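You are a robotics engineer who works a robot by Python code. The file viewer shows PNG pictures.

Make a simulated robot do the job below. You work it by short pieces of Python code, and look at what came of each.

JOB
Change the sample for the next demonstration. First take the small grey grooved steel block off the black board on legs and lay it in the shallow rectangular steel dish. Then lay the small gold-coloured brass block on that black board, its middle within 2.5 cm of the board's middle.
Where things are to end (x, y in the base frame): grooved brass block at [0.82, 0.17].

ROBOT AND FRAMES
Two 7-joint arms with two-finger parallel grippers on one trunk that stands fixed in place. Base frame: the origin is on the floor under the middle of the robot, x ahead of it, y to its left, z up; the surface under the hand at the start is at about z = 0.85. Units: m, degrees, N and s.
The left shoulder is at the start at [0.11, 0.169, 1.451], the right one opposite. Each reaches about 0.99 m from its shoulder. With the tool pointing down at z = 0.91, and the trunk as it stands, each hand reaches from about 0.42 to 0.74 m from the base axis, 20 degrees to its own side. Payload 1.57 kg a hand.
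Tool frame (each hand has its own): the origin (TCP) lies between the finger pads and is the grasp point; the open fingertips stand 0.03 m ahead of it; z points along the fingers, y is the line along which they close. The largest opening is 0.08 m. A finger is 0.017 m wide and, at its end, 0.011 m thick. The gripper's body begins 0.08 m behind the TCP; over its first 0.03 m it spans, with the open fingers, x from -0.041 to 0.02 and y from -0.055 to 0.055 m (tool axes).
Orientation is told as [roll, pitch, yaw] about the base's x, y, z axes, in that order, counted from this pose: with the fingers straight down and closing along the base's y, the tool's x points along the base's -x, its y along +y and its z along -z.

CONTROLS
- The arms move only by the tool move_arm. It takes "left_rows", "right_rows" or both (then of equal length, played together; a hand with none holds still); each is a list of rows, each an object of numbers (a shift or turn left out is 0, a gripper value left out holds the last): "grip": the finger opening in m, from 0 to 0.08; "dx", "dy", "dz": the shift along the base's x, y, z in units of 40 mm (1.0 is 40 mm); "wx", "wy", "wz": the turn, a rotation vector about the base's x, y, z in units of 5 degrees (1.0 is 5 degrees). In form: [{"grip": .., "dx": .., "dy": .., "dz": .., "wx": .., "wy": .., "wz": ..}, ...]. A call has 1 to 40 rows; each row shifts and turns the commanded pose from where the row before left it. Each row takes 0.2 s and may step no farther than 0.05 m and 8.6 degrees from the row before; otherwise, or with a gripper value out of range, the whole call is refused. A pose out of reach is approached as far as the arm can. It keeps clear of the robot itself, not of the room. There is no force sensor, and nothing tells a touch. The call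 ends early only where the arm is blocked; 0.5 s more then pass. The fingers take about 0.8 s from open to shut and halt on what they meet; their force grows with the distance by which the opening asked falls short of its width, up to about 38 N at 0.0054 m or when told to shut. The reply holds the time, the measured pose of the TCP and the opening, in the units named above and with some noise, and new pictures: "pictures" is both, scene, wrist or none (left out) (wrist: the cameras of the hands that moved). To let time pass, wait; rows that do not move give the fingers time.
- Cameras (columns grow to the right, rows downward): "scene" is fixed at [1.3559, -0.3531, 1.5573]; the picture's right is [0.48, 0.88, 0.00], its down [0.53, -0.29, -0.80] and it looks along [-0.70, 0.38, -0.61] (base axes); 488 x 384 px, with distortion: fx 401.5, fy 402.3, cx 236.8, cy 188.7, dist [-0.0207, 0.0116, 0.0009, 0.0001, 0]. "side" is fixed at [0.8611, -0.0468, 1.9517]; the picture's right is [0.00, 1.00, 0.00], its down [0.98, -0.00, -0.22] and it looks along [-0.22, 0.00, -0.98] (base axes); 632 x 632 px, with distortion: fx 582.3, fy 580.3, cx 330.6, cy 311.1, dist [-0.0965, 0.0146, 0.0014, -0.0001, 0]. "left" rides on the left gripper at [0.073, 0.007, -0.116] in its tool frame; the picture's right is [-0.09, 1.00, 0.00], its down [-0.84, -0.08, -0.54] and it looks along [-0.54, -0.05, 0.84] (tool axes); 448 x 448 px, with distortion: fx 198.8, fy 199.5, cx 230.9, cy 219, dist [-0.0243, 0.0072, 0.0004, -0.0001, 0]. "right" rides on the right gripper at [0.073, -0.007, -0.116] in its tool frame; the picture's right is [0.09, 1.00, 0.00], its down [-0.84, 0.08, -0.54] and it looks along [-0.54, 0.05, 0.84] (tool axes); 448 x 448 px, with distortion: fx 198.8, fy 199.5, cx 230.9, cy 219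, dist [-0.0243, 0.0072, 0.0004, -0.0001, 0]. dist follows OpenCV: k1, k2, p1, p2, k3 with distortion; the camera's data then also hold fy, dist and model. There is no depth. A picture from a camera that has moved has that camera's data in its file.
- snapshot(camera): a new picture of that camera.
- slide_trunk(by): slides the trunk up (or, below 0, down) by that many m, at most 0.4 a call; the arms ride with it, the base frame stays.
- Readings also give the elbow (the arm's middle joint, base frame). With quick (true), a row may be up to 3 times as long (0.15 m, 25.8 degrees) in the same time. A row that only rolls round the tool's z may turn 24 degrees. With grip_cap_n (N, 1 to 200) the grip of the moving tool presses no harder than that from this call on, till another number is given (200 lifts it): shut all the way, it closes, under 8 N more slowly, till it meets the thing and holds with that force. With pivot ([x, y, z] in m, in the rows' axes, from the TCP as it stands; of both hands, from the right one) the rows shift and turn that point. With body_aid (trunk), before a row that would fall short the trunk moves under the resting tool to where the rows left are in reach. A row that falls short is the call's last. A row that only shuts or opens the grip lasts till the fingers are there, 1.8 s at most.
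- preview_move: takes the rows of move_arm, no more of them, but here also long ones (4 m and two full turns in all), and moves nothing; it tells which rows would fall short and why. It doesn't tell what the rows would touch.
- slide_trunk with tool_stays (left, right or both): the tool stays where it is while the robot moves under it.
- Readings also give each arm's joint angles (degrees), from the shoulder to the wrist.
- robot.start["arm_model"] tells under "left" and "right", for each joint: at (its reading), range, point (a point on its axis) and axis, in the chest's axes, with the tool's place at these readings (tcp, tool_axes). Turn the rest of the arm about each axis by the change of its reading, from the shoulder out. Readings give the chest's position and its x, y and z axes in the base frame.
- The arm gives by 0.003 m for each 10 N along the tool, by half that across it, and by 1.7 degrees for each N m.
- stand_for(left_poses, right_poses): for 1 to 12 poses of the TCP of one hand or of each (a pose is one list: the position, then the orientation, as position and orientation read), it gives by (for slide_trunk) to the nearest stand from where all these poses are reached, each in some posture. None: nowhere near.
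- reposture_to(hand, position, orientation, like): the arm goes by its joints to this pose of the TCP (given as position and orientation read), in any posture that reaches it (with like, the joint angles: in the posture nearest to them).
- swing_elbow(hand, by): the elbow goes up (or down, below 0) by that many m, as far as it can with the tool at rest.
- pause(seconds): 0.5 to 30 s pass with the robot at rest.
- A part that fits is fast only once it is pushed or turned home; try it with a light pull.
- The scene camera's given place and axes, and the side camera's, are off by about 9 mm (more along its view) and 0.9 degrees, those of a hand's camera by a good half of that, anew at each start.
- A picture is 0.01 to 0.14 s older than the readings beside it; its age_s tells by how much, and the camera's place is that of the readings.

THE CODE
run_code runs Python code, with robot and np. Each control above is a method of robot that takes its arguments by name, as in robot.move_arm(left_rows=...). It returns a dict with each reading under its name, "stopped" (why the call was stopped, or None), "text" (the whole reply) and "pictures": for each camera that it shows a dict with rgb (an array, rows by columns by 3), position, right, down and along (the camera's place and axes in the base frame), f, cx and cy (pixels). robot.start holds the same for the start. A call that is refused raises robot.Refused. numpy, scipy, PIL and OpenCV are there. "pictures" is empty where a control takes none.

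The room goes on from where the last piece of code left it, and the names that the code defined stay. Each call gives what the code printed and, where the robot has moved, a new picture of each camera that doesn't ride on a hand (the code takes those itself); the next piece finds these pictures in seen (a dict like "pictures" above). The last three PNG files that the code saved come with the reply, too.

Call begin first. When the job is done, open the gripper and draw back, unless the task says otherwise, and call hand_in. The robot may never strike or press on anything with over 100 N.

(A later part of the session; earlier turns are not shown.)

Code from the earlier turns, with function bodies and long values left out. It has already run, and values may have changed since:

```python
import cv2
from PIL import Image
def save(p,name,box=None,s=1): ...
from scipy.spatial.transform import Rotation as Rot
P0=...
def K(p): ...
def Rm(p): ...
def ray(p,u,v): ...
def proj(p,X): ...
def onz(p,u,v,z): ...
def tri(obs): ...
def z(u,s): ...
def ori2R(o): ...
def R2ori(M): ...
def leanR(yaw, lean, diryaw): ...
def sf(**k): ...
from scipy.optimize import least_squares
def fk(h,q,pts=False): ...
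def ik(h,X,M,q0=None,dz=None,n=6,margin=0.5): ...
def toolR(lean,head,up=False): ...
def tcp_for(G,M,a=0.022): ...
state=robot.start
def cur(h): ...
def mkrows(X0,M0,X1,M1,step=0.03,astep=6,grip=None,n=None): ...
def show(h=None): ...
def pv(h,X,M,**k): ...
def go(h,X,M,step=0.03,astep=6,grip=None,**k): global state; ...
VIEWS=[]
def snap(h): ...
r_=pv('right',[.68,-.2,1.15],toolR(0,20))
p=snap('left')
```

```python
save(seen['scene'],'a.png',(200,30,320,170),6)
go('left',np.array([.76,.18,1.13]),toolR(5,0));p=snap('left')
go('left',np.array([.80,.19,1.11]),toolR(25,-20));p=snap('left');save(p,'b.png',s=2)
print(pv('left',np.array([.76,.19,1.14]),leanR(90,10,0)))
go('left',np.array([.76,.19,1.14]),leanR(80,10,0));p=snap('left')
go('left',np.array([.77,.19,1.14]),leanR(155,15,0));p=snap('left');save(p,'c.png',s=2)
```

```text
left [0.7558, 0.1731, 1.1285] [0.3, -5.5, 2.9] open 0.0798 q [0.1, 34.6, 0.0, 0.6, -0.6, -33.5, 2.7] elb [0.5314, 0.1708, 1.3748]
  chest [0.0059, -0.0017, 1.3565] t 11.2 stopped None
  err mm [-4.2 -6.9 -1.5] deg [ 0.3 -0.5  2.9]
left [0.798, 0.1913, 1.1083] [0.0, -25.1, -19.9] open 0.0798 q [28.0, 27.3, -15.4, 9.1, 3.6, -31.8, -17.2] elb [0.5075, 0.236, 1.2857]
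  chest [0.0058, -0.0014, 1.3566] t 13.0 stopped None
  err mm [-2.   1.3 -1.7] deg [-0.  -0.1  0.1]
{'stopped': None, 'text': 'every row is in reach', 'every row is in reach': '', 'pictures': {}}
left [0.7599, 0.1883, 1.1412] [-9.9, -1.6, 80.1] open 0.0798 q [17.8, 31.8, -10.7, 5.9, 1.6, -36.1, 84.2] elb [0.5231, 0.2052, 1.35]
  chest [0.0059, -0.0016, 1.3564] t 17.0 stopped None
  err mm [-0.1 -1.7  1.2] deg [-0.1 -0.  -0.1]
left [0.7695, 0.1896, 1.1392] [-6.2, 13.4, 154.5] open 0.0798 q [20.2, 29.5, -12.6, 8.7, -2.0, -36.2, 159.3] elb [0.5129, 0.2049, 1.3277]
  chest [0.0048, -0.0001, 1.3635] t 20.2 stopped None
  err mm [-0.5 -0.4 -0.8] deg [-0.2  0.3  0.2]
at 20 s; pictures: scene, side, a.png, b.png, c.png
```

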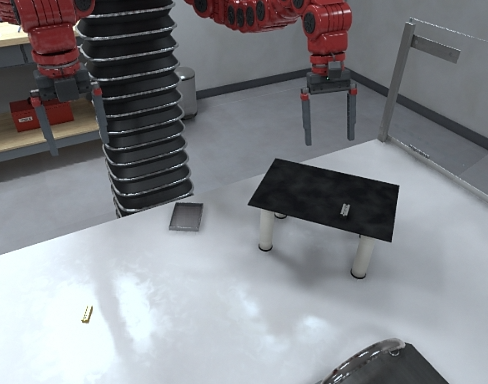

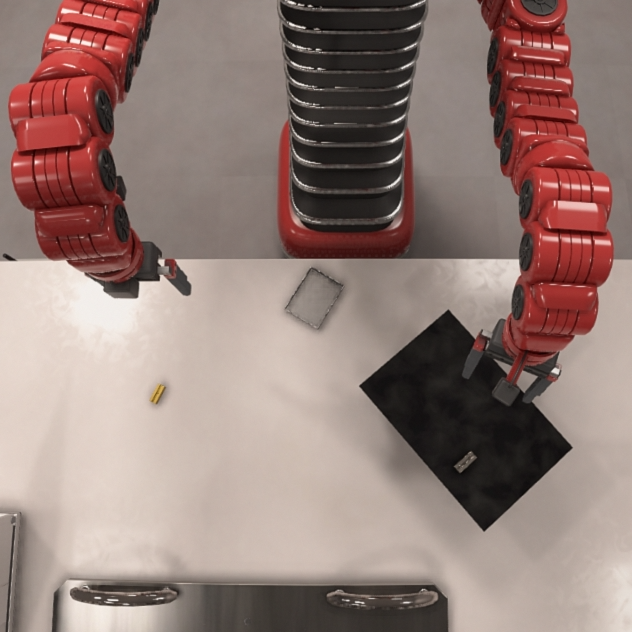

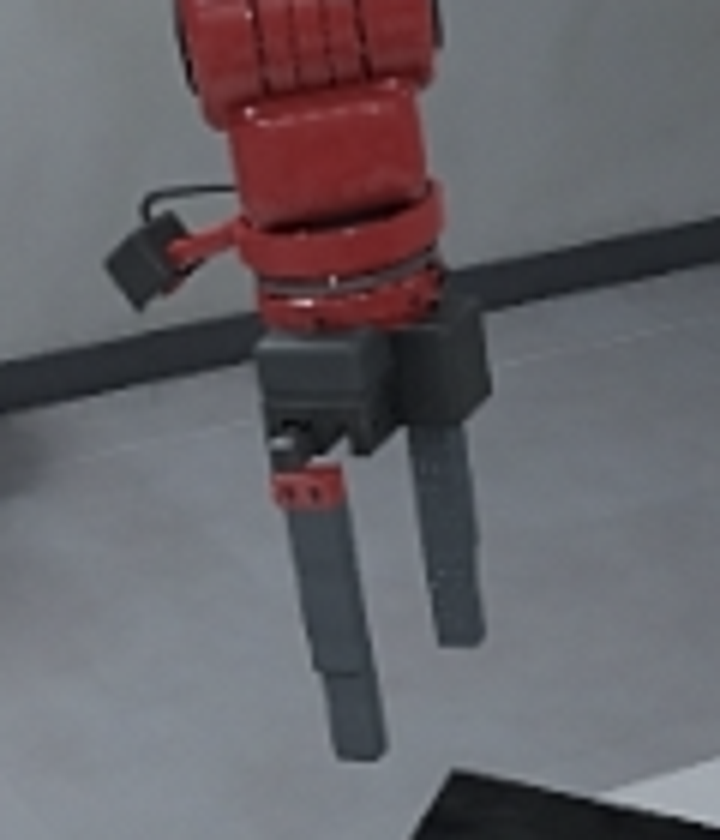

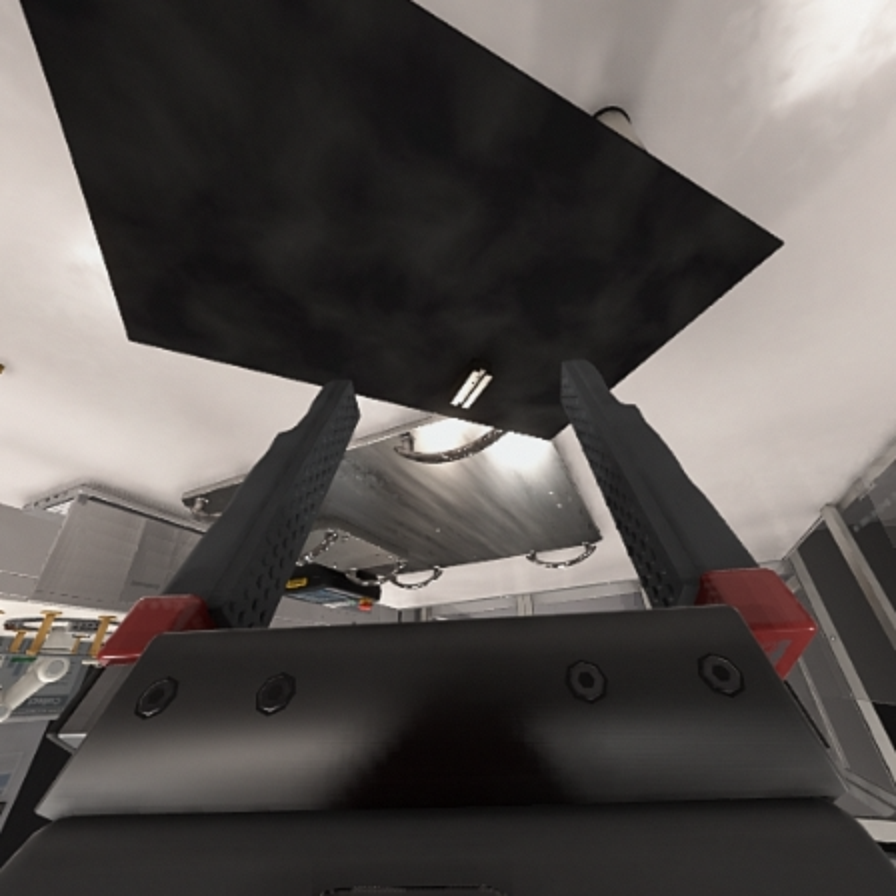

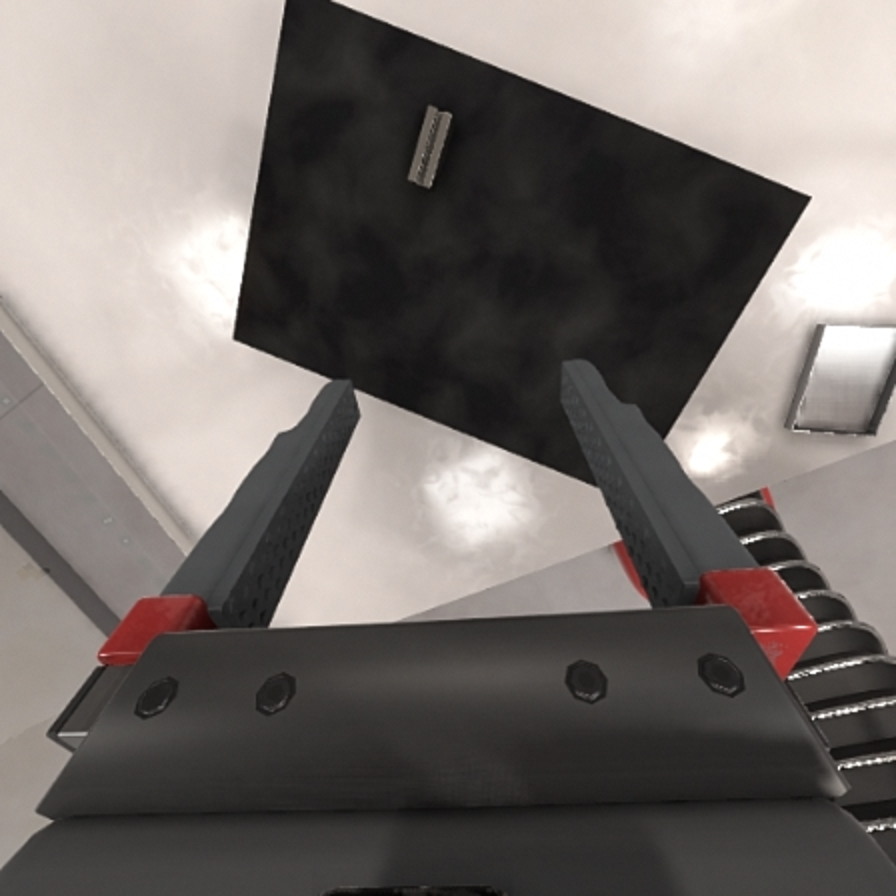

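```python
print(state['text'])
for X,M in [([.80,.19,1.13],toolR(35,-25,True)),([.84,.18,1.10],toolR(50,-25,True))]:
    print(pv('left',np.array(X),M)['text'])
go('left',np.array([.80,.19,1.13]),toolR(35,-25,True));p=snap('left');save(p,'a.png',s=2)
print(pv('left',np.array([.84,.18,1.10]),toolR(50,-25,True))['text'])
go('left',np.array([.84,.18,1.10]),toolR(50,-25,True));p=snap('left');save(p,'b.png',s=2)
print(state['text'])
```

```text
time_s: 20.2
left_position: [0.7695, 0.1896, 1.1392]
left_orientation: [-6.2, 13.4, 154.5]
left_opening: 0.0798
left_joint angles: [20.2, 29.5, -12.6, 8.7, -2.0, -36.2, 159.3]
left_elbow: [0.5129, 0.2049, 1.3277]
right_position: [0.6487, -0.2955, 1.1927]
right_orientation: [0.2, 0.1, -0.1]
right_opening: 0.0804
right_joint angles: [57.5, 36.9, -27.4, 4.5, 19.2, -39.6, 5.0]
right_elbow: [0.4529, -0.3142, 1.4094]
left joints allow a turn about the tool's z of: [330.0, -20.0]
trunk travel left (down, up): [-0.756, 0.134]
chest position: [0.0048, -0.0001, 1.3635]
chest axes: [[1.0, 0.0, -0.0035], [0.0, 1.0, 0.0004], [0.0035, -0.0004, 1.0]]
every row is in reach
every row is in reach
left [0.8009, 0.19, 1.1308] [-0.6, 34.7, 154.8] open 0.0798 q [24.8, 23.5, -12.3, 14.9, 7.6, -33.4, 154.6] elb [0.4921, 0.2347, 1.2505]
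  chest [0.0047, 0.0003, 1.3635] t 21.5 stopped None
  err mm [0.9 0.  0.8] deg [0.6 0.1 0.1]
every row is in reach
left [0.8382, 0.1792, 1.0989] [0.0, 50.2, 154.7] open 0.0798 q [27.3, 20.6, -12.9, 14.0, 14.1, -25.6, 148.0] elb [0.4772, 0.2455, 1.1958]
  chest [0.0046, -0.0001, 1.3635] t 22.7 stopped None
  err mm [-1.8 -0.8 -1.1] deg [-0.1 -0.2 -0.3]
time_s: 22.7
left_position: [0.8382, 0.1792, 1.0989]
left_orientation: [0.0, 50.2, 154.7]
left_opening: 0.0798
left_joint angles: [27.3, 20.6, -12.9, 14.0, 14.1, -25.6, 148.0]
left_elbow: [0.4772, 0.2455, 1.1958]
right_position: [0.6486, -0.2955, 1.1928]
right_orientation: [0.2, 0.1, -0.1]
right_opening: 0.0804
right_joint angles: [57.5, 36.9, -27.4, 4.5, 19.2, -39.6, 5.0]
right_elbow: [0.4507, -0.3125, 1.4109]
left joints allow a turn about the tool's z of: [320.0, -20.0]
trunk travel left (down, up): [-0.763, 0.127]
chest position: [0.0046, -0.0001, 1.3635]
chest axes: [[1.0, 0.0, -0.0034], [0.0, 1.0, 0.0003], [0.0034, -0.0003, 1.0]]
at 23 s; pictures: scene, side, a.png, b.png
```

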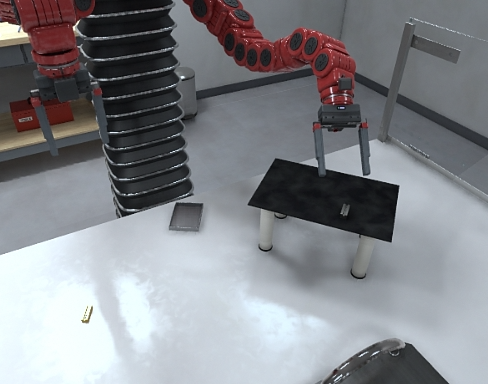

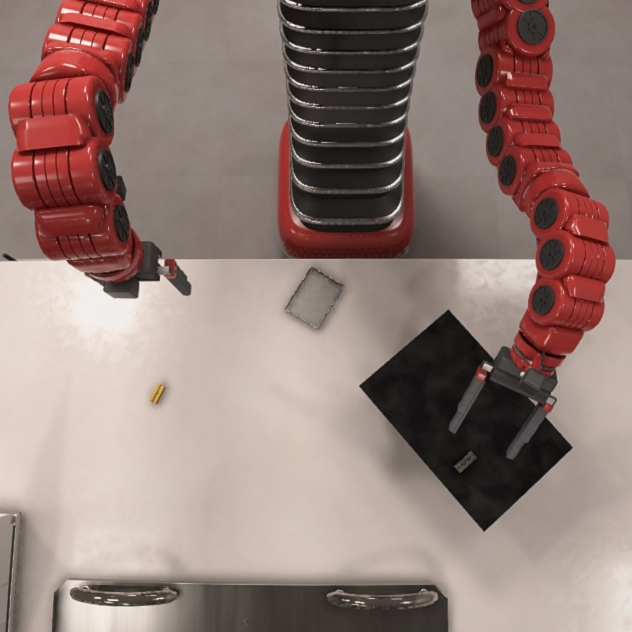

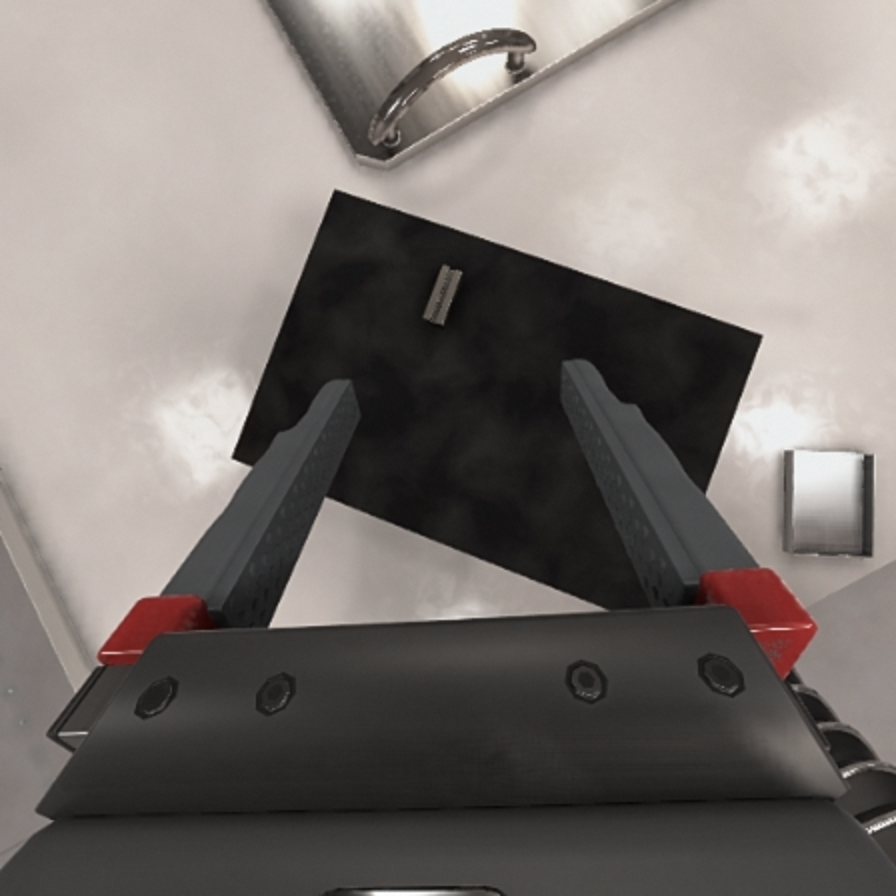

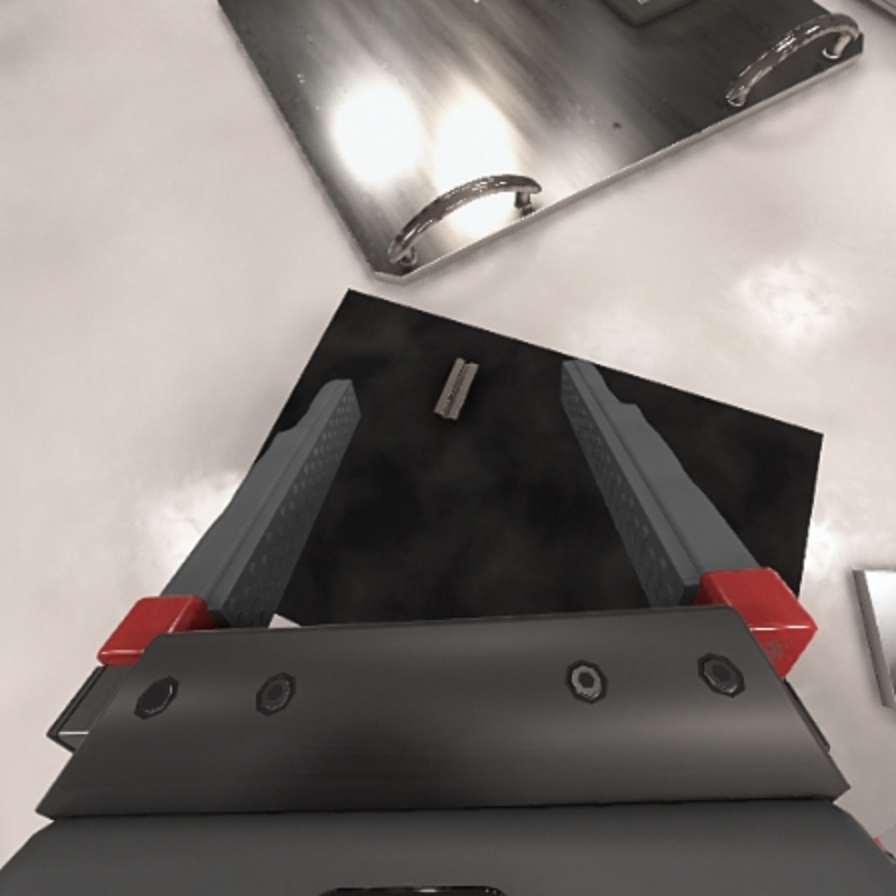

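```python
from scipy.ndimage import map_coordinates
MASK={}
def mk(poly):
    m=np.zeros((448,448),np.uint8);cv2.fillPoly(m,[(np.array(poly)/2).astype(np.int32)],1);return cv2.dilate(m,np.ones((9,9),np.uint8))
MASK['left']=mk([(0,896),(40,730),(100,655),(135,598),(165,590),(275,435),(328,380),(352,378),(362,415),(272,628),(650,607),(560,402),(562,360),(590,360),(640,408),(760,567),(818,625),(850,790),(896,896)])
MASK['right']=mk([(0,896),(0,700),(45,668),(100,595),(130,590),(272,408),(328,357),(357,357),(358,400),(243,657),(680,678),(570,412),(580,380),(605,380),(660,440),(803,637),(870,712),(896,896)])
OFF={k:np.zeros(6) for k in ['left','right','scene','side']}
def corr(p,off=None,dv=None):
    o=OFF[p['cam']] if off is None else off
    if dv is not None: o=o+dv
    Rc=Rm(p);q=dict(p)
    q['position']=np.array(p['position'])+Rc.T@o[:3]
    R2=Rot.from_rotvec(o[3:]).as_matrix()@Rc
    q['right'],q['down'],q['along']=R2
    return q
def corners(b):
    cx,cy,cz,yaw,a,w,t=b
    u=np.array([np.cos(yaw),np.sin(yaw),0]);v=np.array([-u[1],u[0],0]);c=np.array([cx,cy,cz])
    return np.array([c-a/2*u+w/2*v,c-a/2*u-w/2*v,c+a/2*u-w/2*v,c+a/2*u+w/2*v])
B=np.array([.82,.17,1.0,np.radians(39.7),.305,.195,.003])
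def edges(p,b,rng=8):
    q=corr(p);C=corners(b);g=p['rgb'].astype(float).mean(2);H,W=g.shape;out=[]
    for e in range(4):
        a,c=C[e],C[(e+1)%4];pts=[]
        ts=np.linspace(.04,.96,40);X=a+ts[:,None]*(c-a)
        ok=((X-q['position'])@q['along'])>0.05
        if ok.sum()<2: out.append(np.zeros((0,2)));continue
        U=proj(q,X);U2=proj(q,X+0.002*(c-a));Ui=proj(q,X+0.02*(C.mean(0)-X))
        for u,u2,ui,k in zip(U,U2,Ui,ok):
            if not k: continue
            d=(u2-u);d/=np.linalg.norm(d);n=np.array([d[1],-d[0]])
            if n@(ui-u)>0:n=-n
            s=np.arange(-rng,rng+.01,.25);S=u+s[:,None]*n
            if S.min()<2 or S[:,0].max()>W-3 or S[:,1].max()>H-3: continue
            if p['cam'] in MASK and MASK[p['cam']][S[:,1].astype(int),S[:,0].astype(int)].any(): continue
            v=map_coordinates(g,[S[:,1],S[:,0]],order=1)
            gr=v[8:]-v[:-8];i=np.argmax(gr)+4
            if i<9 or i>len(s)-10: continue
            lo,hi=v[i-8],v[i+8]
            if lo>55 or hi<100 or v[0]>55: continue
            # half level in linear light
            vl=(v/255)**2.2;mid=((lo/255)**2.2+(hi/255)**2.2)/2 if LIN else None
            vv=vl if LIN else v;mid=mid if LIN else (lo+hi)/2
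            j=i-8+np.argmax(vv[i-8:i+9]>mid)
            ss=s[j-1]+.25*(mid-vv[j-1])/(vv[j]-vv[j-1])
            pts.append(u+ss*n)
        out.append(np.array(pts).reshape(-1,2))
    return out
LIN=False
def norm_pts(p,U):
    if len(U)==0: return np.zeros((0,3))
    n=cv2.undistortPointsIter(U.reshape(-1,1,2).astype(float),K(p),np.array(p['dist']),None,None,(3,100,1e-10))[:,0]
    return np.c_[n,np.ones(len(n))]
CAMS=['left','right','scene','side']
def fit(views,B,rng,pervsig=(0.0005,0.002)):
    E=[[norm_pts(p,U) for U in edges(p,B,rng)] for p in views]
    nv=len(views)
    def res(x,parts=False):
        b=x[:7];C=corners(b);out=[];offs=x[8:32].reshape(4,6);dv=x[32:].reshape(nv,6);pp=[]
        for iv,p in enumerate(views):
            q=corr(p,offs[CAMS.index(p['cam'])],dv[iv]);Rc=Rm(q);o=q['position'];rr=[]
            for e in range(4):
                N=E[iv][e]
                if len(N)<3: continue
                a,c=C[e].copy(),C[(e+1)%4].copy();outw=(a+c)/2-C.mean(0)
                if (o-a)@outw>0: a[2]-=b[6];c[2]-=b[6]
                n=Rc@np.cross(a-o,c-o);n/=np.linalg.norm(n[:2])
                if n@(Rc@(C.mean(0)-o))>0:n=-n
                rr.append((N@n)*p['f']-x[7])
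            rr=np.concatenate(rr) if rr else np.zeros(0);pp.append(rr);out.append(rr/0.6)
        if parts: return pp
        for i,k in enumerate(CAMS):
            s=(0.004,0.007) if i<2 else (0.007,0.012)
            out+= [offs[i,:3]/s[0],offs[i,3:]/s[1]]
        out+=[dv[:,:3].ravel()/pervsig[0],dv[:,3:].ravel()/pervsig[1],[(b[6]-.003)/.004,x[7]/.3]]
        return np.concatenate(out)
    x0=np.r_[B,0,np.concatenate([OFF[k] for k in CAMS]),np.zeros(6*nv)]
    r=least_squares(res,x0,loss='soft_l1',f_scale=2,x_scale=0.01,max_nfev=30)
    x=r.x
    for i,k in enumerate(CAMS): OFF[k]=x[8+6*i:14+6*i].copy()
    cov=np.linalg.inv(r.jac.T@r.jac)
    print('board',x[:8],'sd',np.sqrt(np.diag(cov))[:8])
    print([(p['cam'],len(a),round(float(np.sqrt(np.mean(a**2))),2)) for p,a in zip(views,res(x,True)) if len(a)])
    for i,k in enumerate(CAMS): print(k,(OFF[k][:3]*1000).round(1),np.degrees(OFF[k][3:]).round(2))
    return x[:7],x[32:].reshape(nv,6)
B,dv=fit(VIEWS,B,9);B,dv=fit(VIEWS,B,5)
print(np.c_[dv[:,:3]*1000,np.degrees(dv[:,3:])].round(2))
```

```text
board [ 0.8171  0.1667  1.0028  0.6996  0.3003  0.198   0.0021 -0.0604] sd [0.0005 0.0003 0.0012 0.0025 0.0013 0.001  0.0008 0.2085]
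[('scene', 155, 0.1), ('side', 160, 0.08), ('left', 130, 0.08), ('right', 69, 1.35), ('left', 115, 0.1), ('left', 78, 0.1), ('left', 113, 0.11), ('left', 78, 0.08), ('left', 57, 0.13), ('left', 89, 0.09), ('left', 95, 0.09), ('left', 117, 0.08), ('left', 57, 0.09)]
left [1.7 2.  4.1] [0.01 0.02 0.16]
right [-6.4  1.8  3.5] [0.43 0.22 0.39]
scene [ 5.9 -7.4 12.8] [0.14 0.29 0.62]
side [-1.9  0.1  3.4] [-0.25  0.16  0.14]
board [ 0.8171  0.1668  1.0026  0.6992  0.3003  0.1981  0.002  -0.1254] sd [0.0005 0.0003 0.0011 0.0023 0.0012 0.0009 0.0007 0.1811]
[('scene', 156, 0.1), ('side', 160, 0.07), ('left', 133, 0.08), ('right', 75, 0.09), ('left', 130, 0.1), ('left', 84, 0.11), ('left', 118, 0.1), ('left', 118, 0.07), ('left', 107, 0.1), ('left', 113, 0.09), ('left', 131, 0.11), ('left', 121, 0.08), ('left', 65, 0.09)]
left [2.  2.1 4.4] [-0.03  0.07  0.13]
right [-6.3  2.6  4.4] [0.42 0.17 0.48]
scene [ 6.5 -7.9 13.7] [0.18 0.3  0.59]
side [-1.4  0.7  3.9] [-0.28  0.17  0.11]
[[ 0.03 -0.04  0.05  0.    0.01  0.02]
 [-0.01  0.    0.02 -0.01  0.    0.  ]
 [ 0.51 -0.09 -0.3   0.02 -0.15 -0.04]
 [-0.08  0.04  0.06  0.03  0.01  0.03]
 [-0.12 -0.39  0.68 -0.07  0.05 -0.  ]
 [ 0.04 -0.26 -0.59 -0.01 -0.01 -0.03]
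 [ 0.2   0.2   0.68  0.01 -0.05 -0.  ]
 [-0.2   0.21  0.09  0.07  0.1  -0.06]
 [-0.31 -0.13  0.68  0.    0.06  0.02]
 [-0.42 -0.21 -0.56 -0.09  0.05  0.15]
 [ 0.01  0.5  -0.18  0.02  0.03  0.04]
 [ 0.28  0.56 -0.52  0.12 -0.08 -0.1 ]
 [ 0.05 -0.28  0.21 -0.06 -0.01  0.05]]
at 23 s; pictures: none, as the robot has not moved
```

```python
from PIL import ImageDraw
def cv(i): return corr(VIEWS[i],None,dv[i] if i<len(dv) else None)
def boxpts(c,yaw,Ln,W,H):
    u=np.array([np.cos(np.radians(yaw)),np.sin(np.radians(yaw)),0]);v=np.array([-u[1],u[0],0]);c=np.array(c)
    b=np.array([c+s*Ln/2*u+t*W/2*v for s,t in[(-1,-1),(1,-1),(1,1),(-1,1)]]);return np.r_[b,b+[0,0,H]]
EDG=[(0,1),(1,2),(2,3),(3,0),(4,5),(5,6),(6,7),(7,4),(0,4),(1,5),(2,6),(3,7)]
def crop(q,X,half=24,s=8,box=None,gam=0.6):
    u=proj(q,X)[0];x0,y0=int(u[0])-half,int(u[1])-half
    im=Image.fromarray((255*(q['rgb']/255.)**gam).astype(np.uint8)).crop((x0,y0,x0+2*half,y0+2*half)).resize((2*half*s,2*half*s),Image.BICUBIC)
    if box is not None:
        d=ImageDraw.Draw(im);U=(proj(q,box)-[x0,y0]+.5)*s
        for a,b in EDG: d.line([tuple(U[a]),tuple(U[b])],fill=(0,255,0) if a>3 else (255,0,0),width=1)
    return im
def sheet(ims,name,nc=3):
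    w,h=ims[0].size;S=Image.new('RGB',(w*nc,h*((len(ims)+nc-1)//nc)))
    for i,im in enumerate(ims): S.paste(im.resize((w,h)),(w*(i%nc),h*(i//nc)))
    S.save(name)
ZB=B[2]
obs=[(cv(4),490/2-.25,423/2-.25),(cv(5),557/2-.25,516/2-.25),(cv(6),432/2-.25,516/2-.25),(cv(8),471/2-.25,389/2-.25),(cv(10),430/2-.25,146/2-.25),(cv(11),442/2-.25,295/2-.25),(cv(12),456/2-.25,389/2-.25)]
S,e=tri(obs);print(S,e)
bx=boxpts([S[0],S[1],ZB],-47,.035,.014,S[2]-ZB)
ids=[4,5,6,7,8,9,10,11,12]
sheet([crop(cv(i),S,box=bx) for i in ids],'a.png');sheet([crop(cv(i),S) for i in ids],'b.png')
```

```text
[0.888  0.1604 1.0138] [0.0005, 0.0007, 0.0003, 0.0001, 0.001, 0.0003, 0.0006]
at 23 s; pictures: a.png, b.png
```

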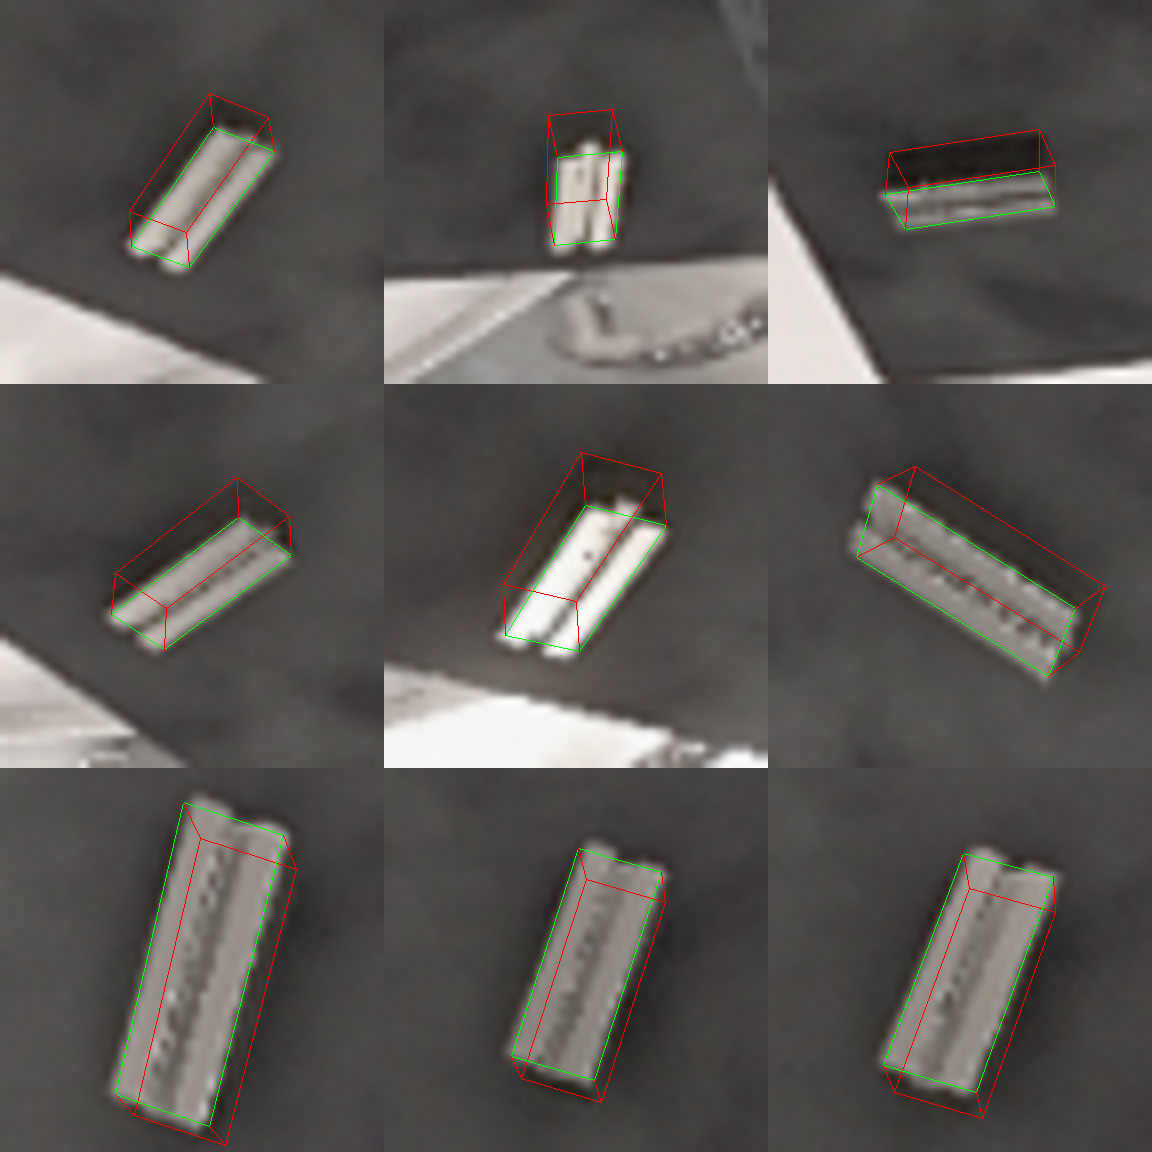

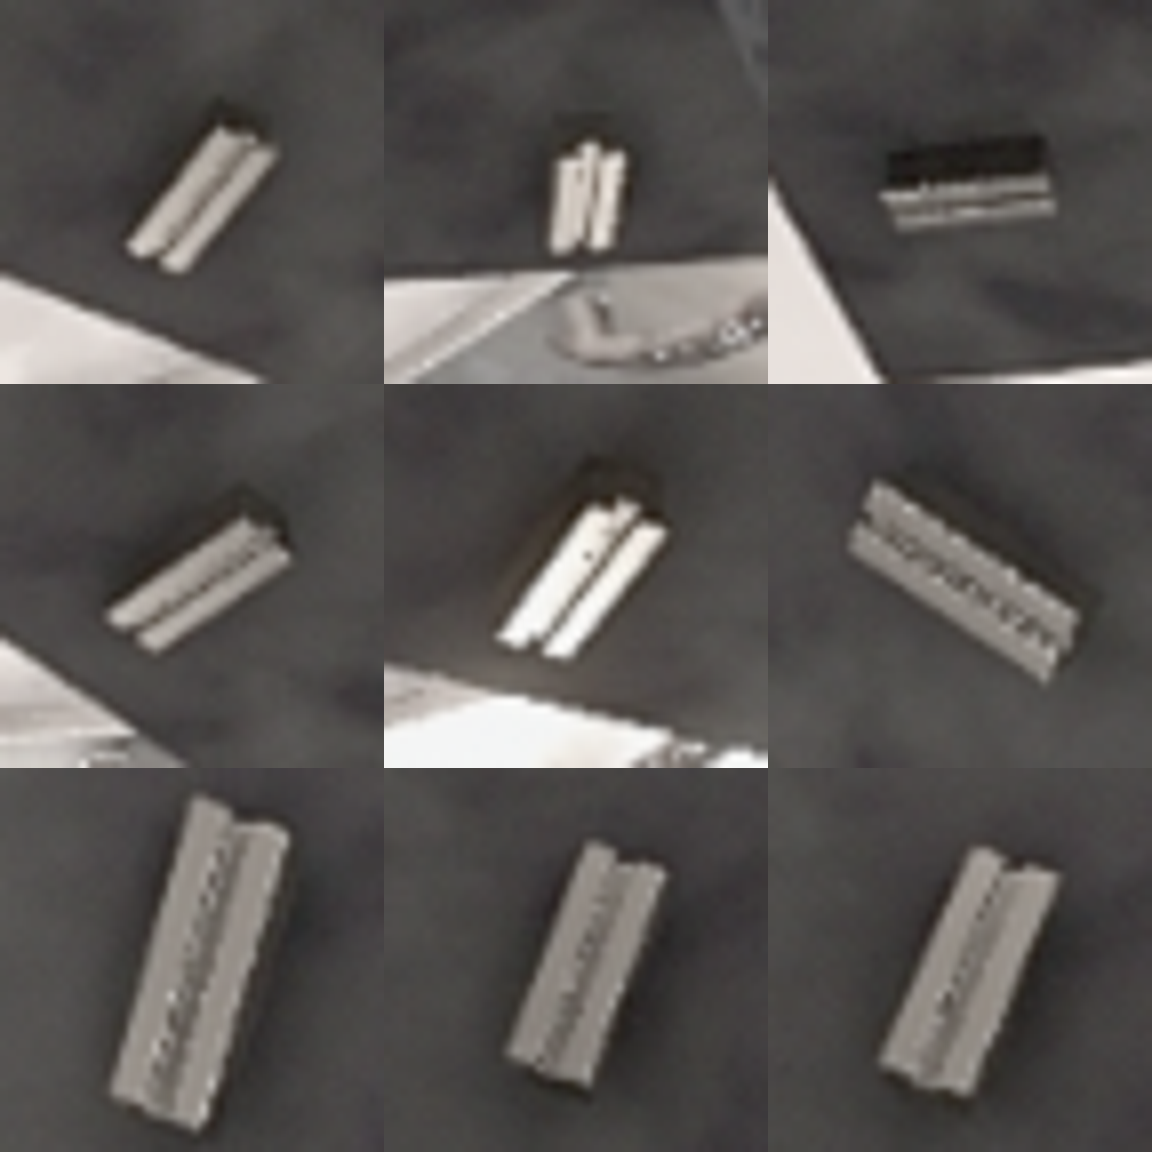

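```python
def intool(q,u,v,y):
    X,M=q['tcp'];o,d=ray(q,u,v);o=M.T@(o-X);d=M.T@d
    return o+d*(y-o[1])/d[1]
q=cv(12)
for u,v,y in [(351,380,-.04),(360,415,-.04),(563,362,.04),(561,400,.04)]:
    print(intool(corr(VIEWS[11]),u/2-.25,v/2-.25,y))
save(VIEWS[11],'a.png',(130,170,330,270),6)
def tcp_low(C,M):
    # TCP so that the fingertip's lowest corner is at C
    s=-1 if M[2,0]>0 else 1
    return np.array(C)-0.03*M[:,2]-s*0.0085*M[:,0]
for lean in (45,50,55,60):
    for hd in (-20,-25,-30,-35,-40):
        M=toolR(lean,hd,True);X=tcp_low([.888,.1604,ZB+.002],M)
        print(lean,hd,X,ik('left',X,M,q0=[7,28,-4,8,20,-25,140],n=3),sf(left_poses=[[*X,*R2ori(M)]]))
```

```text
[ 0.0072 -0.04    0.0296]
[-0.0083 -0.04    0.0294]
[0.0107 0.04   0.0213]
[-0.0047  0.04    0.0217]
45 -20 [0.8737 0.1656 1.0318] (array([ 11.39 ,  27.585,  -0.495,   6.652,  23.323, -22.962, 148.177,  -0.082]), 0.0083) by: -0.2
45 -25 [0.8742 0.1668 1.0318] (array([ 12.684,  27.649,  -0.565,   6.842,  26.288, -23.753, 143.626,  -0.089]), 0.0118) by: -0.2
45 -30 [0.8748 0.168  1.0318] (array([ 14.813,  28.235,  -1.517,   7.997,  27.481, -26.068, 142.991,  -0.121]), 0.0167) by: -0.1
45 -35 [0.8755 0.1691 1.0318] (array([ 15.67 ,  28.239,  -1.224,   7.826,  30.714, -26.389, 137.686,  -0.123]), 0.0239) by: None
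45 -40 [0.8764 0.1702 1.0318] (array([ 16.398,  28.245,  -0.963,   7.656,  33.506, -26.741, 132.646,  -0.124]), 0.0317) by: None
50 -20 [0.8715 0.1664 1.0304] (array([ 12.208,  27.246,  -0.119,   6.153,  27.936, -21.373, 144.5  ,  -0.081]), 0.0048) by: -0.2
50 -25 [0.8721 0.1678 1.0304] (array([ 14.522,  27.075,  -1.11 ,   7.41 ,  29.302, -23.261, 142.789,  -0.094]), 0.0022) by: -0.2
50 -30 [0.8728 0.1692 1.0304] (array([ 15.93 ,  28.241,  -1.151,   7.783,  32.178, -25.303, 140.515,  -0.134]), 0.0084) by: -0.2
50 -35 [0.8737 0.1704 1.0304] (array([ 16.804,  28.248,  -0.83 ,   7.566,  35.635, -25.68 , 135.196,  -0.137]), 0.0166) by: -0.2
50 -40 [0.8746 0.1717 1.0304] (array([ 17.536,  28.255,  -0.55 ,   7.356,  38.567, -26.089, 130.215,  -0.138]), 0.0254) by: None
55 -20 [0.8695 0.1671 1.0288] (array([ 18.637,  27.769,  -3.996,   1.775,  34.885, -15.201, 134.417,  -0.064]), 0.0) by: -0.2
55 -25 [0.8701 0.1687 1.0288] (array([ 13.065,  28.312,   1.612,   2.815,  40.576, -18.868, 128.301,  -0.095]), 0.0) by: -0.2
55 -30 [0.8709 0.1702 1.0288] (array([ 17.028,  28.25 ,  -0.747,   7.51 ,  37.336, -24.519, 137.53 ,  -0.15 ]), 0.0011) by: -0.2
55 -35 [0.8719 0.1717 1.0288] (array([ 17.886,  28.259,  -0.404,   7.244,  40.93 , -24.961, 132.245,  -0.152]), 0.0103) by: -0.2
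55 -40 [0.8729 0.1731 1.0288] (array([ 18.596,  28.269,  -0.109,   6.99 ,  43.928, -25.436, 127.364,  -0.154]), 0.02) by: None
60 -20 [0.8676 0.1678 1.0269] (array([ 15.545,  20.649,  -1.289,  10.943,  34.028, -18.68 , 140.052,  -0.005]), 0.0) by: -0.2
60 -25 [0.8683 0.1696 1.0269] (array([ 12.383,  28.053,   3.838,   0.03 ,  55.301, -16.287, 110.669,  -0.09 ]), 0.0) by: -0.2
60 -30 [0.8692 0.1713 1.0269] (array([ 24.199,  24.83 ,  -5.304,   8.825,  39.01 , -22.05 , 133.433,  -0.097]), 0.0) by: -0.2
60 -35 [0.8702 0.1729 1.0269] (array([ 18.865,  28.274,   0.058,   6.842,  46.607, -24.237, 128.771,  -0.169]), 0.0048) by: -0.3
60 -40 [0.8714 0.1744 1.0269] (array([ 19.536,  28.284,   0.359,   6.545,  49.588, -24.786, 124.045,  -0.171]), 0.0154) by: -0.2
at 23 s; pictures: scene, side, a.png
```

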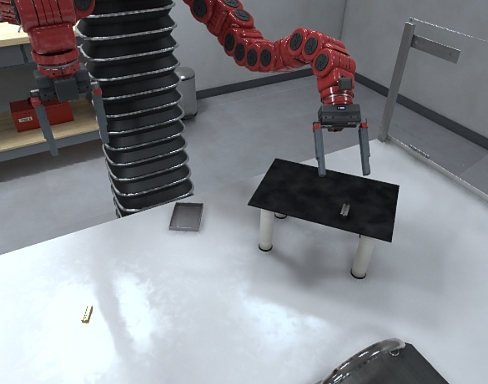

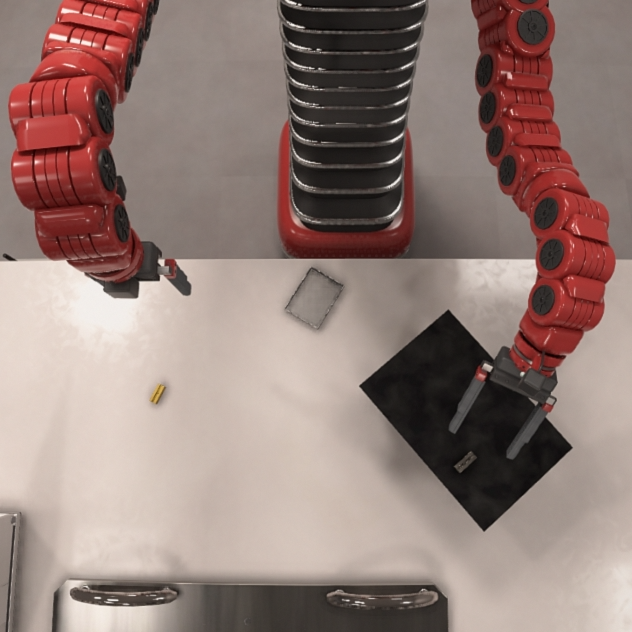

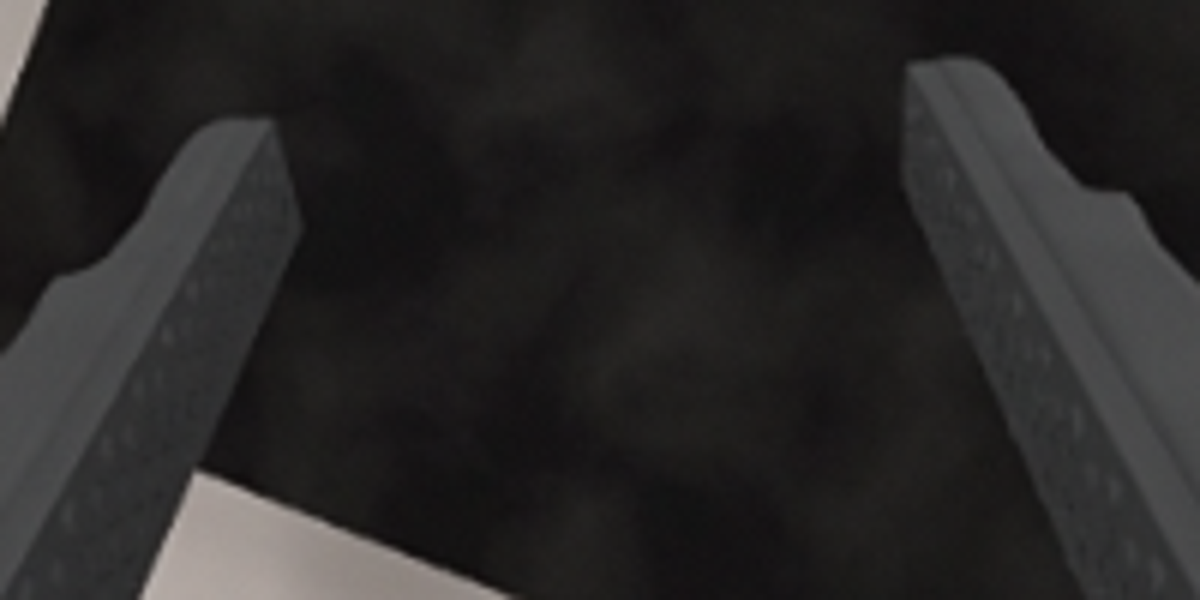

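```python
def goc(h,X,M,**k):
    t=pv(h,np.array(X),M)['text']
    if t!='every row is in reach': print('PREVIEW',t);return False
    go(h,np.array(X),M,**k);return True
ims=[]
for X,M in [([.68,-.12,1.15],toolR(8,45)),([.66,-.10,1.12],leanR(95,8,20)),([.70,-.18,1.12],leanR(150,25,15)),([.76,-.30,1.10],toolR(40,-25,True))]:
    if goc('right',X,M): ims.append(Image.fromarray(snap('right')['rgb']))
sheet(ims,'a.png',2)
```

```text
right [0.6784, -0.1208, 1.1517] [0.0, -8.2, 44.9] open 0.0804 q [48.4, 34.2, -32.3, 5.4, 16.0, -36.2, -22.3] elb [0.4723, -0.2181, 1.3686]
  chest [0.0039, -0.0003, 1.3609] t 25.5 stopped None
  err mm [-1.6 -0.8  1.7] deg [ 0.1 -0.1 -0.1]
PREVIEW right hand would fall short: row 9 (row 9: joint 3, 6 at its end (1 is at the shoulder); short by 0.003 m and 3.0 degrees; the last pose is in reach with the trunk moved by -0.05 m; with body_aid the robot looks for a place from which the rows are in reach)
PREVIEW right hand would fall short: row 9, 11 (row 9: joint 3, 6 at its end (1 is at the shoulder); short by 0.004 m and 6.0 degrees; another posture of the arm reaches the last pose; with body_aid the robot looks for a place from which the rows are in reach)
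right [0.7612, -0.3006, 1.0986] [-0.2, 39.8, 155.0] open 0.0804 q [41.4, 17.0, -32.1, 16.7, -51.7, -29.3, -172.0] elb [0.4395, -0.1839, 1.2103]
  chest [0.0039, -0.0002, 1.3613] t 30.1 stopped None
  err mm [ 1.2 -0.6 -1.4] deg [0.2 0.1 0.1]
at 30 s; pictures: scene, side, a.png
```

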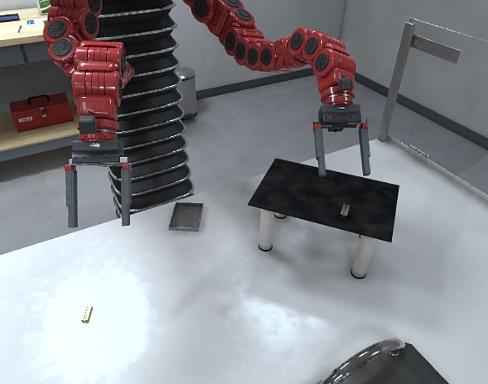

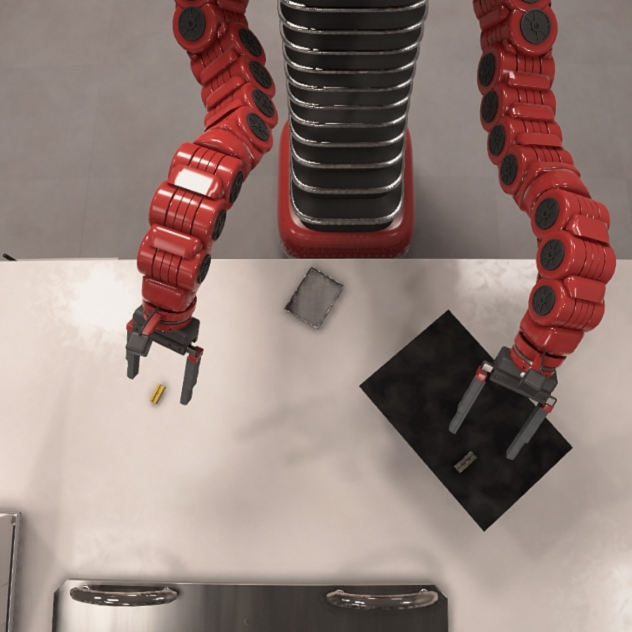

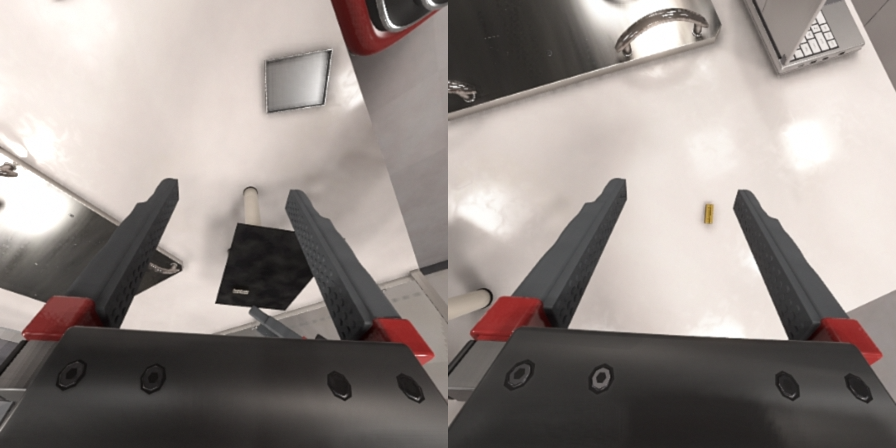

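```python
goc('right',[.74,-.33,1.34],toolR(55,-32,True))
goc('left',[.83,.19,1.12],toolR(55,-30,True))
state=robot.slide_trunk(by=-0.15,tool_stays='left');show();print(state['text'])
for lean in (50,55,60):
    for hd in (-25,-30,-35,-40):
        M=toolR(lean,hd,True);X=tcp_low([.888,.1604,ZB+.002],M)
        print(lean,hd,pv('left',X,M)['text'])
```

```text
right [0.7385, -0.331, 1.3415] [0.2, 55.1, 148.2] open 0.0804 q [39.7, 25.3, -33.1, 19.4, -56.1, -34.7, -171.2] elb [0.4457, -0.1848, 1.3315]
  chest [0.0055, -0.0004, 1.3624] t 32.5 stopped None
  err mm [-1.5 -1.   1.5] deg [-0.2 -0.   0. ]
left [0.8318, 0.1913, 1.1202] [0.1, 55.1, 150.2] open 0.0798 q [33.3, 20.5, -14.6, 14.0, 20.9, -25.7, 141.0] elb [0.4679, 0.2683, 1.1949]
  chest [0.0055, -0.0003, 1.3624] t 33.5 stopped None
  err mm [1.8 1.3 0.2] deg [-0.1 -0.1  0.1]
left [0.8315, 0.1918, 1.1207] [0.1, 55.0, 150.2] open 0.0798 q [34.6, 27.0, -14.6, 13.1, 25.7, -29.0, 152.6] elb [0.4864, 0.2878, 1.1564]
right [0.7378, -0.3302, 1.1913] [0.2, 55.1, 148.2] open 0.0804 q [37.3, 25.1, -31.6, 20.0, -55.9, -34.9, -172.6] elb [0.451, -0.1836, 1.1852]
  chest [0.004, 0.0001, 1.2132] t 36.4 stopped None
time_s: 36.4
left_position: [0.8315, 0.1918, 1.1207]
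left_orientation: [0.1, 55.0, 150.2]
left_opening: 0.0798
left_joint angles: [34.6, 27.0, -14.6, 13.1, 25.7, -29.0, 152.6]
left_elbow: [0.4864, 0.2878, 1.1564]
right_position: [0.7378, -0.3302, 1.1913]
right_orientation: [0.2, 55.1, 148.2]
right_opening: 0.0804
right_joint angles: [37.3, 25.1, -31.6, 20.0, -55.9, -34.9, -172.6]
right_elbow: [0.451, -0.1836, 1.1852]
trunk travel left (down, up): [-0.613, 0.277]
chest position: [0.004, 0.0001, 1.2132]
chest axes: [[1.0, 0.0, -0.0034], [0.0, 1.0, -0.0002], [0.0034, 0.0002, 1.0]]
50 -25 every row is in reach
50 -30 every row is in reach
50 -35 every row is in reach
50 -40 left hand would fall short: row 4 (row 4: the arm can't take that pose from this posture; short by 0.013 m and 1.0 degrees; no clear posture reaches the last pose from here; it does with the tool turned by [7.0, -6.0, 12.0] degrees about the base axes; with body_aid the robot looks for a place from which the rows are in reach)
55 -25 every row is in reach
55 -30 every row is in reach
55 -35 every row is in reach
55 -40 every row is in reach
60 -25 every row is in reach
60 -30 every row is in reach
60 -35 every row is in reach
60 -40 every row is in reach
at 36 s; pictures: scene, side
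```

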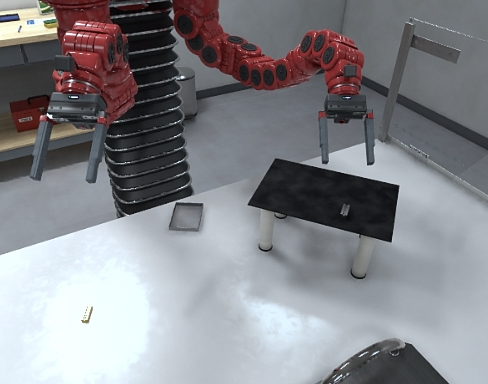

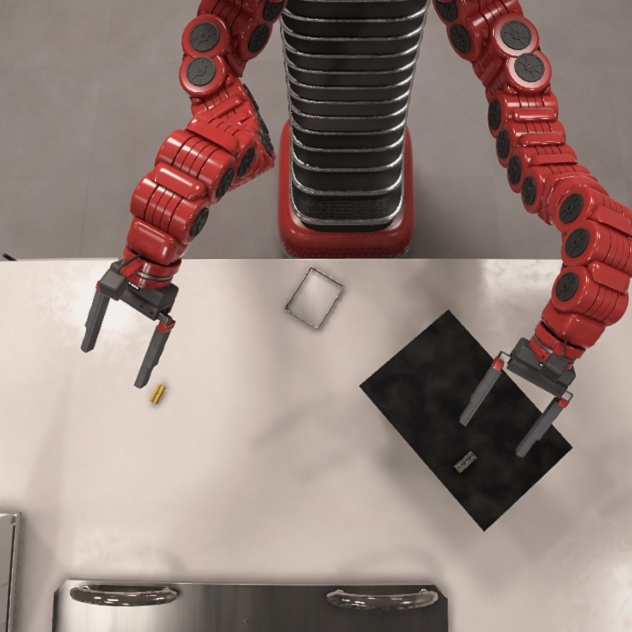

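```python
def grip(h,g,**k):
    global state
    state=robot.move_arm(**{h+'_rows':[{'grip':g}]},**k);show(h)
MG=toolR(56,-36,True);XG=tcp_low([.888,.1604,ZB+.002],MG);print(XG)
goc('left',XG+[-.005,.003,.035],MG,step=0.02)
p80=snap('left');save(p80,'a.png',s=2)
grip('left',0.036)
p36=robot.snapshot(camera='left')['pictures']['left'];p36['cam']='left';p36['tcp']=cur('left');p36['open']=state['left_opening']
save(p36,'b.png',(160,140,300,280),6)
B,dv=fit(VIEWS,B,5)
```

```text
[0.8717 0.1722 1.0284]
left [0.8674, 0.1762, 1.0616] [-0.1, 56.2, 143.7] open 0.0798 q [31.6, 29.8, -11.9, 5.0, 38.5, -22.5, 134.6] elb [0.5039, 0.289, 1.1605]
  chest [0.0039, 0.0001, 1.2132] t 37.8 stopped None
  err mm [ 0.7  1.  -1.8] deg [-0.1 -0.2 -0.2]
left [0.8669, 0.176, 1.0617] [0.1, 56.1, 143.9] open 0.0361 q [31.8, 29.7, -12.0, 5.1, 38.3, -22.6, 135.0] elb [0.5039, 0.289, 1.1605]
  chest [0.0041, 0.0001, 1.2132] t 39.5 stopped None
board [ 0.8173  0.167   1.0019  0.7004  0.3003  0.1981  0.0018 -0.1218] sd [0.0004 0.0003 0.0009 0.002  0.0011 0.0009 0.0007 0.1776]
[('scene', 157, 0.11), ('side', 160, 0.07), ('left', 133, 0.08), ('right', 75, 0.09), ('left', 130, 0.1), ('left', 85, 0.11), ('left', 118, 0.1), ('left', 118, 0.07), ('left', 106, 0.1), ('left', 113, 0.09), ('left', 132, 0.1), ('left', 121, 0.08), ('left', 65, 0.09), ('right', 104, 0.11), ('left', 44, 0.09)]
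left [2.  1.8 5.1] [-0.03  0.04  0.18]
right [-2.  -0.5 11.3] [0.83 0.06 0.33]
scene [ 7.7 -8.  14.1] [0.22 0.36 0.6 ]
side [-1.   1.   4.6] [-0.26  0.2   0.17]
at 39 s; pictures: scene, side, a.png, b.png
```

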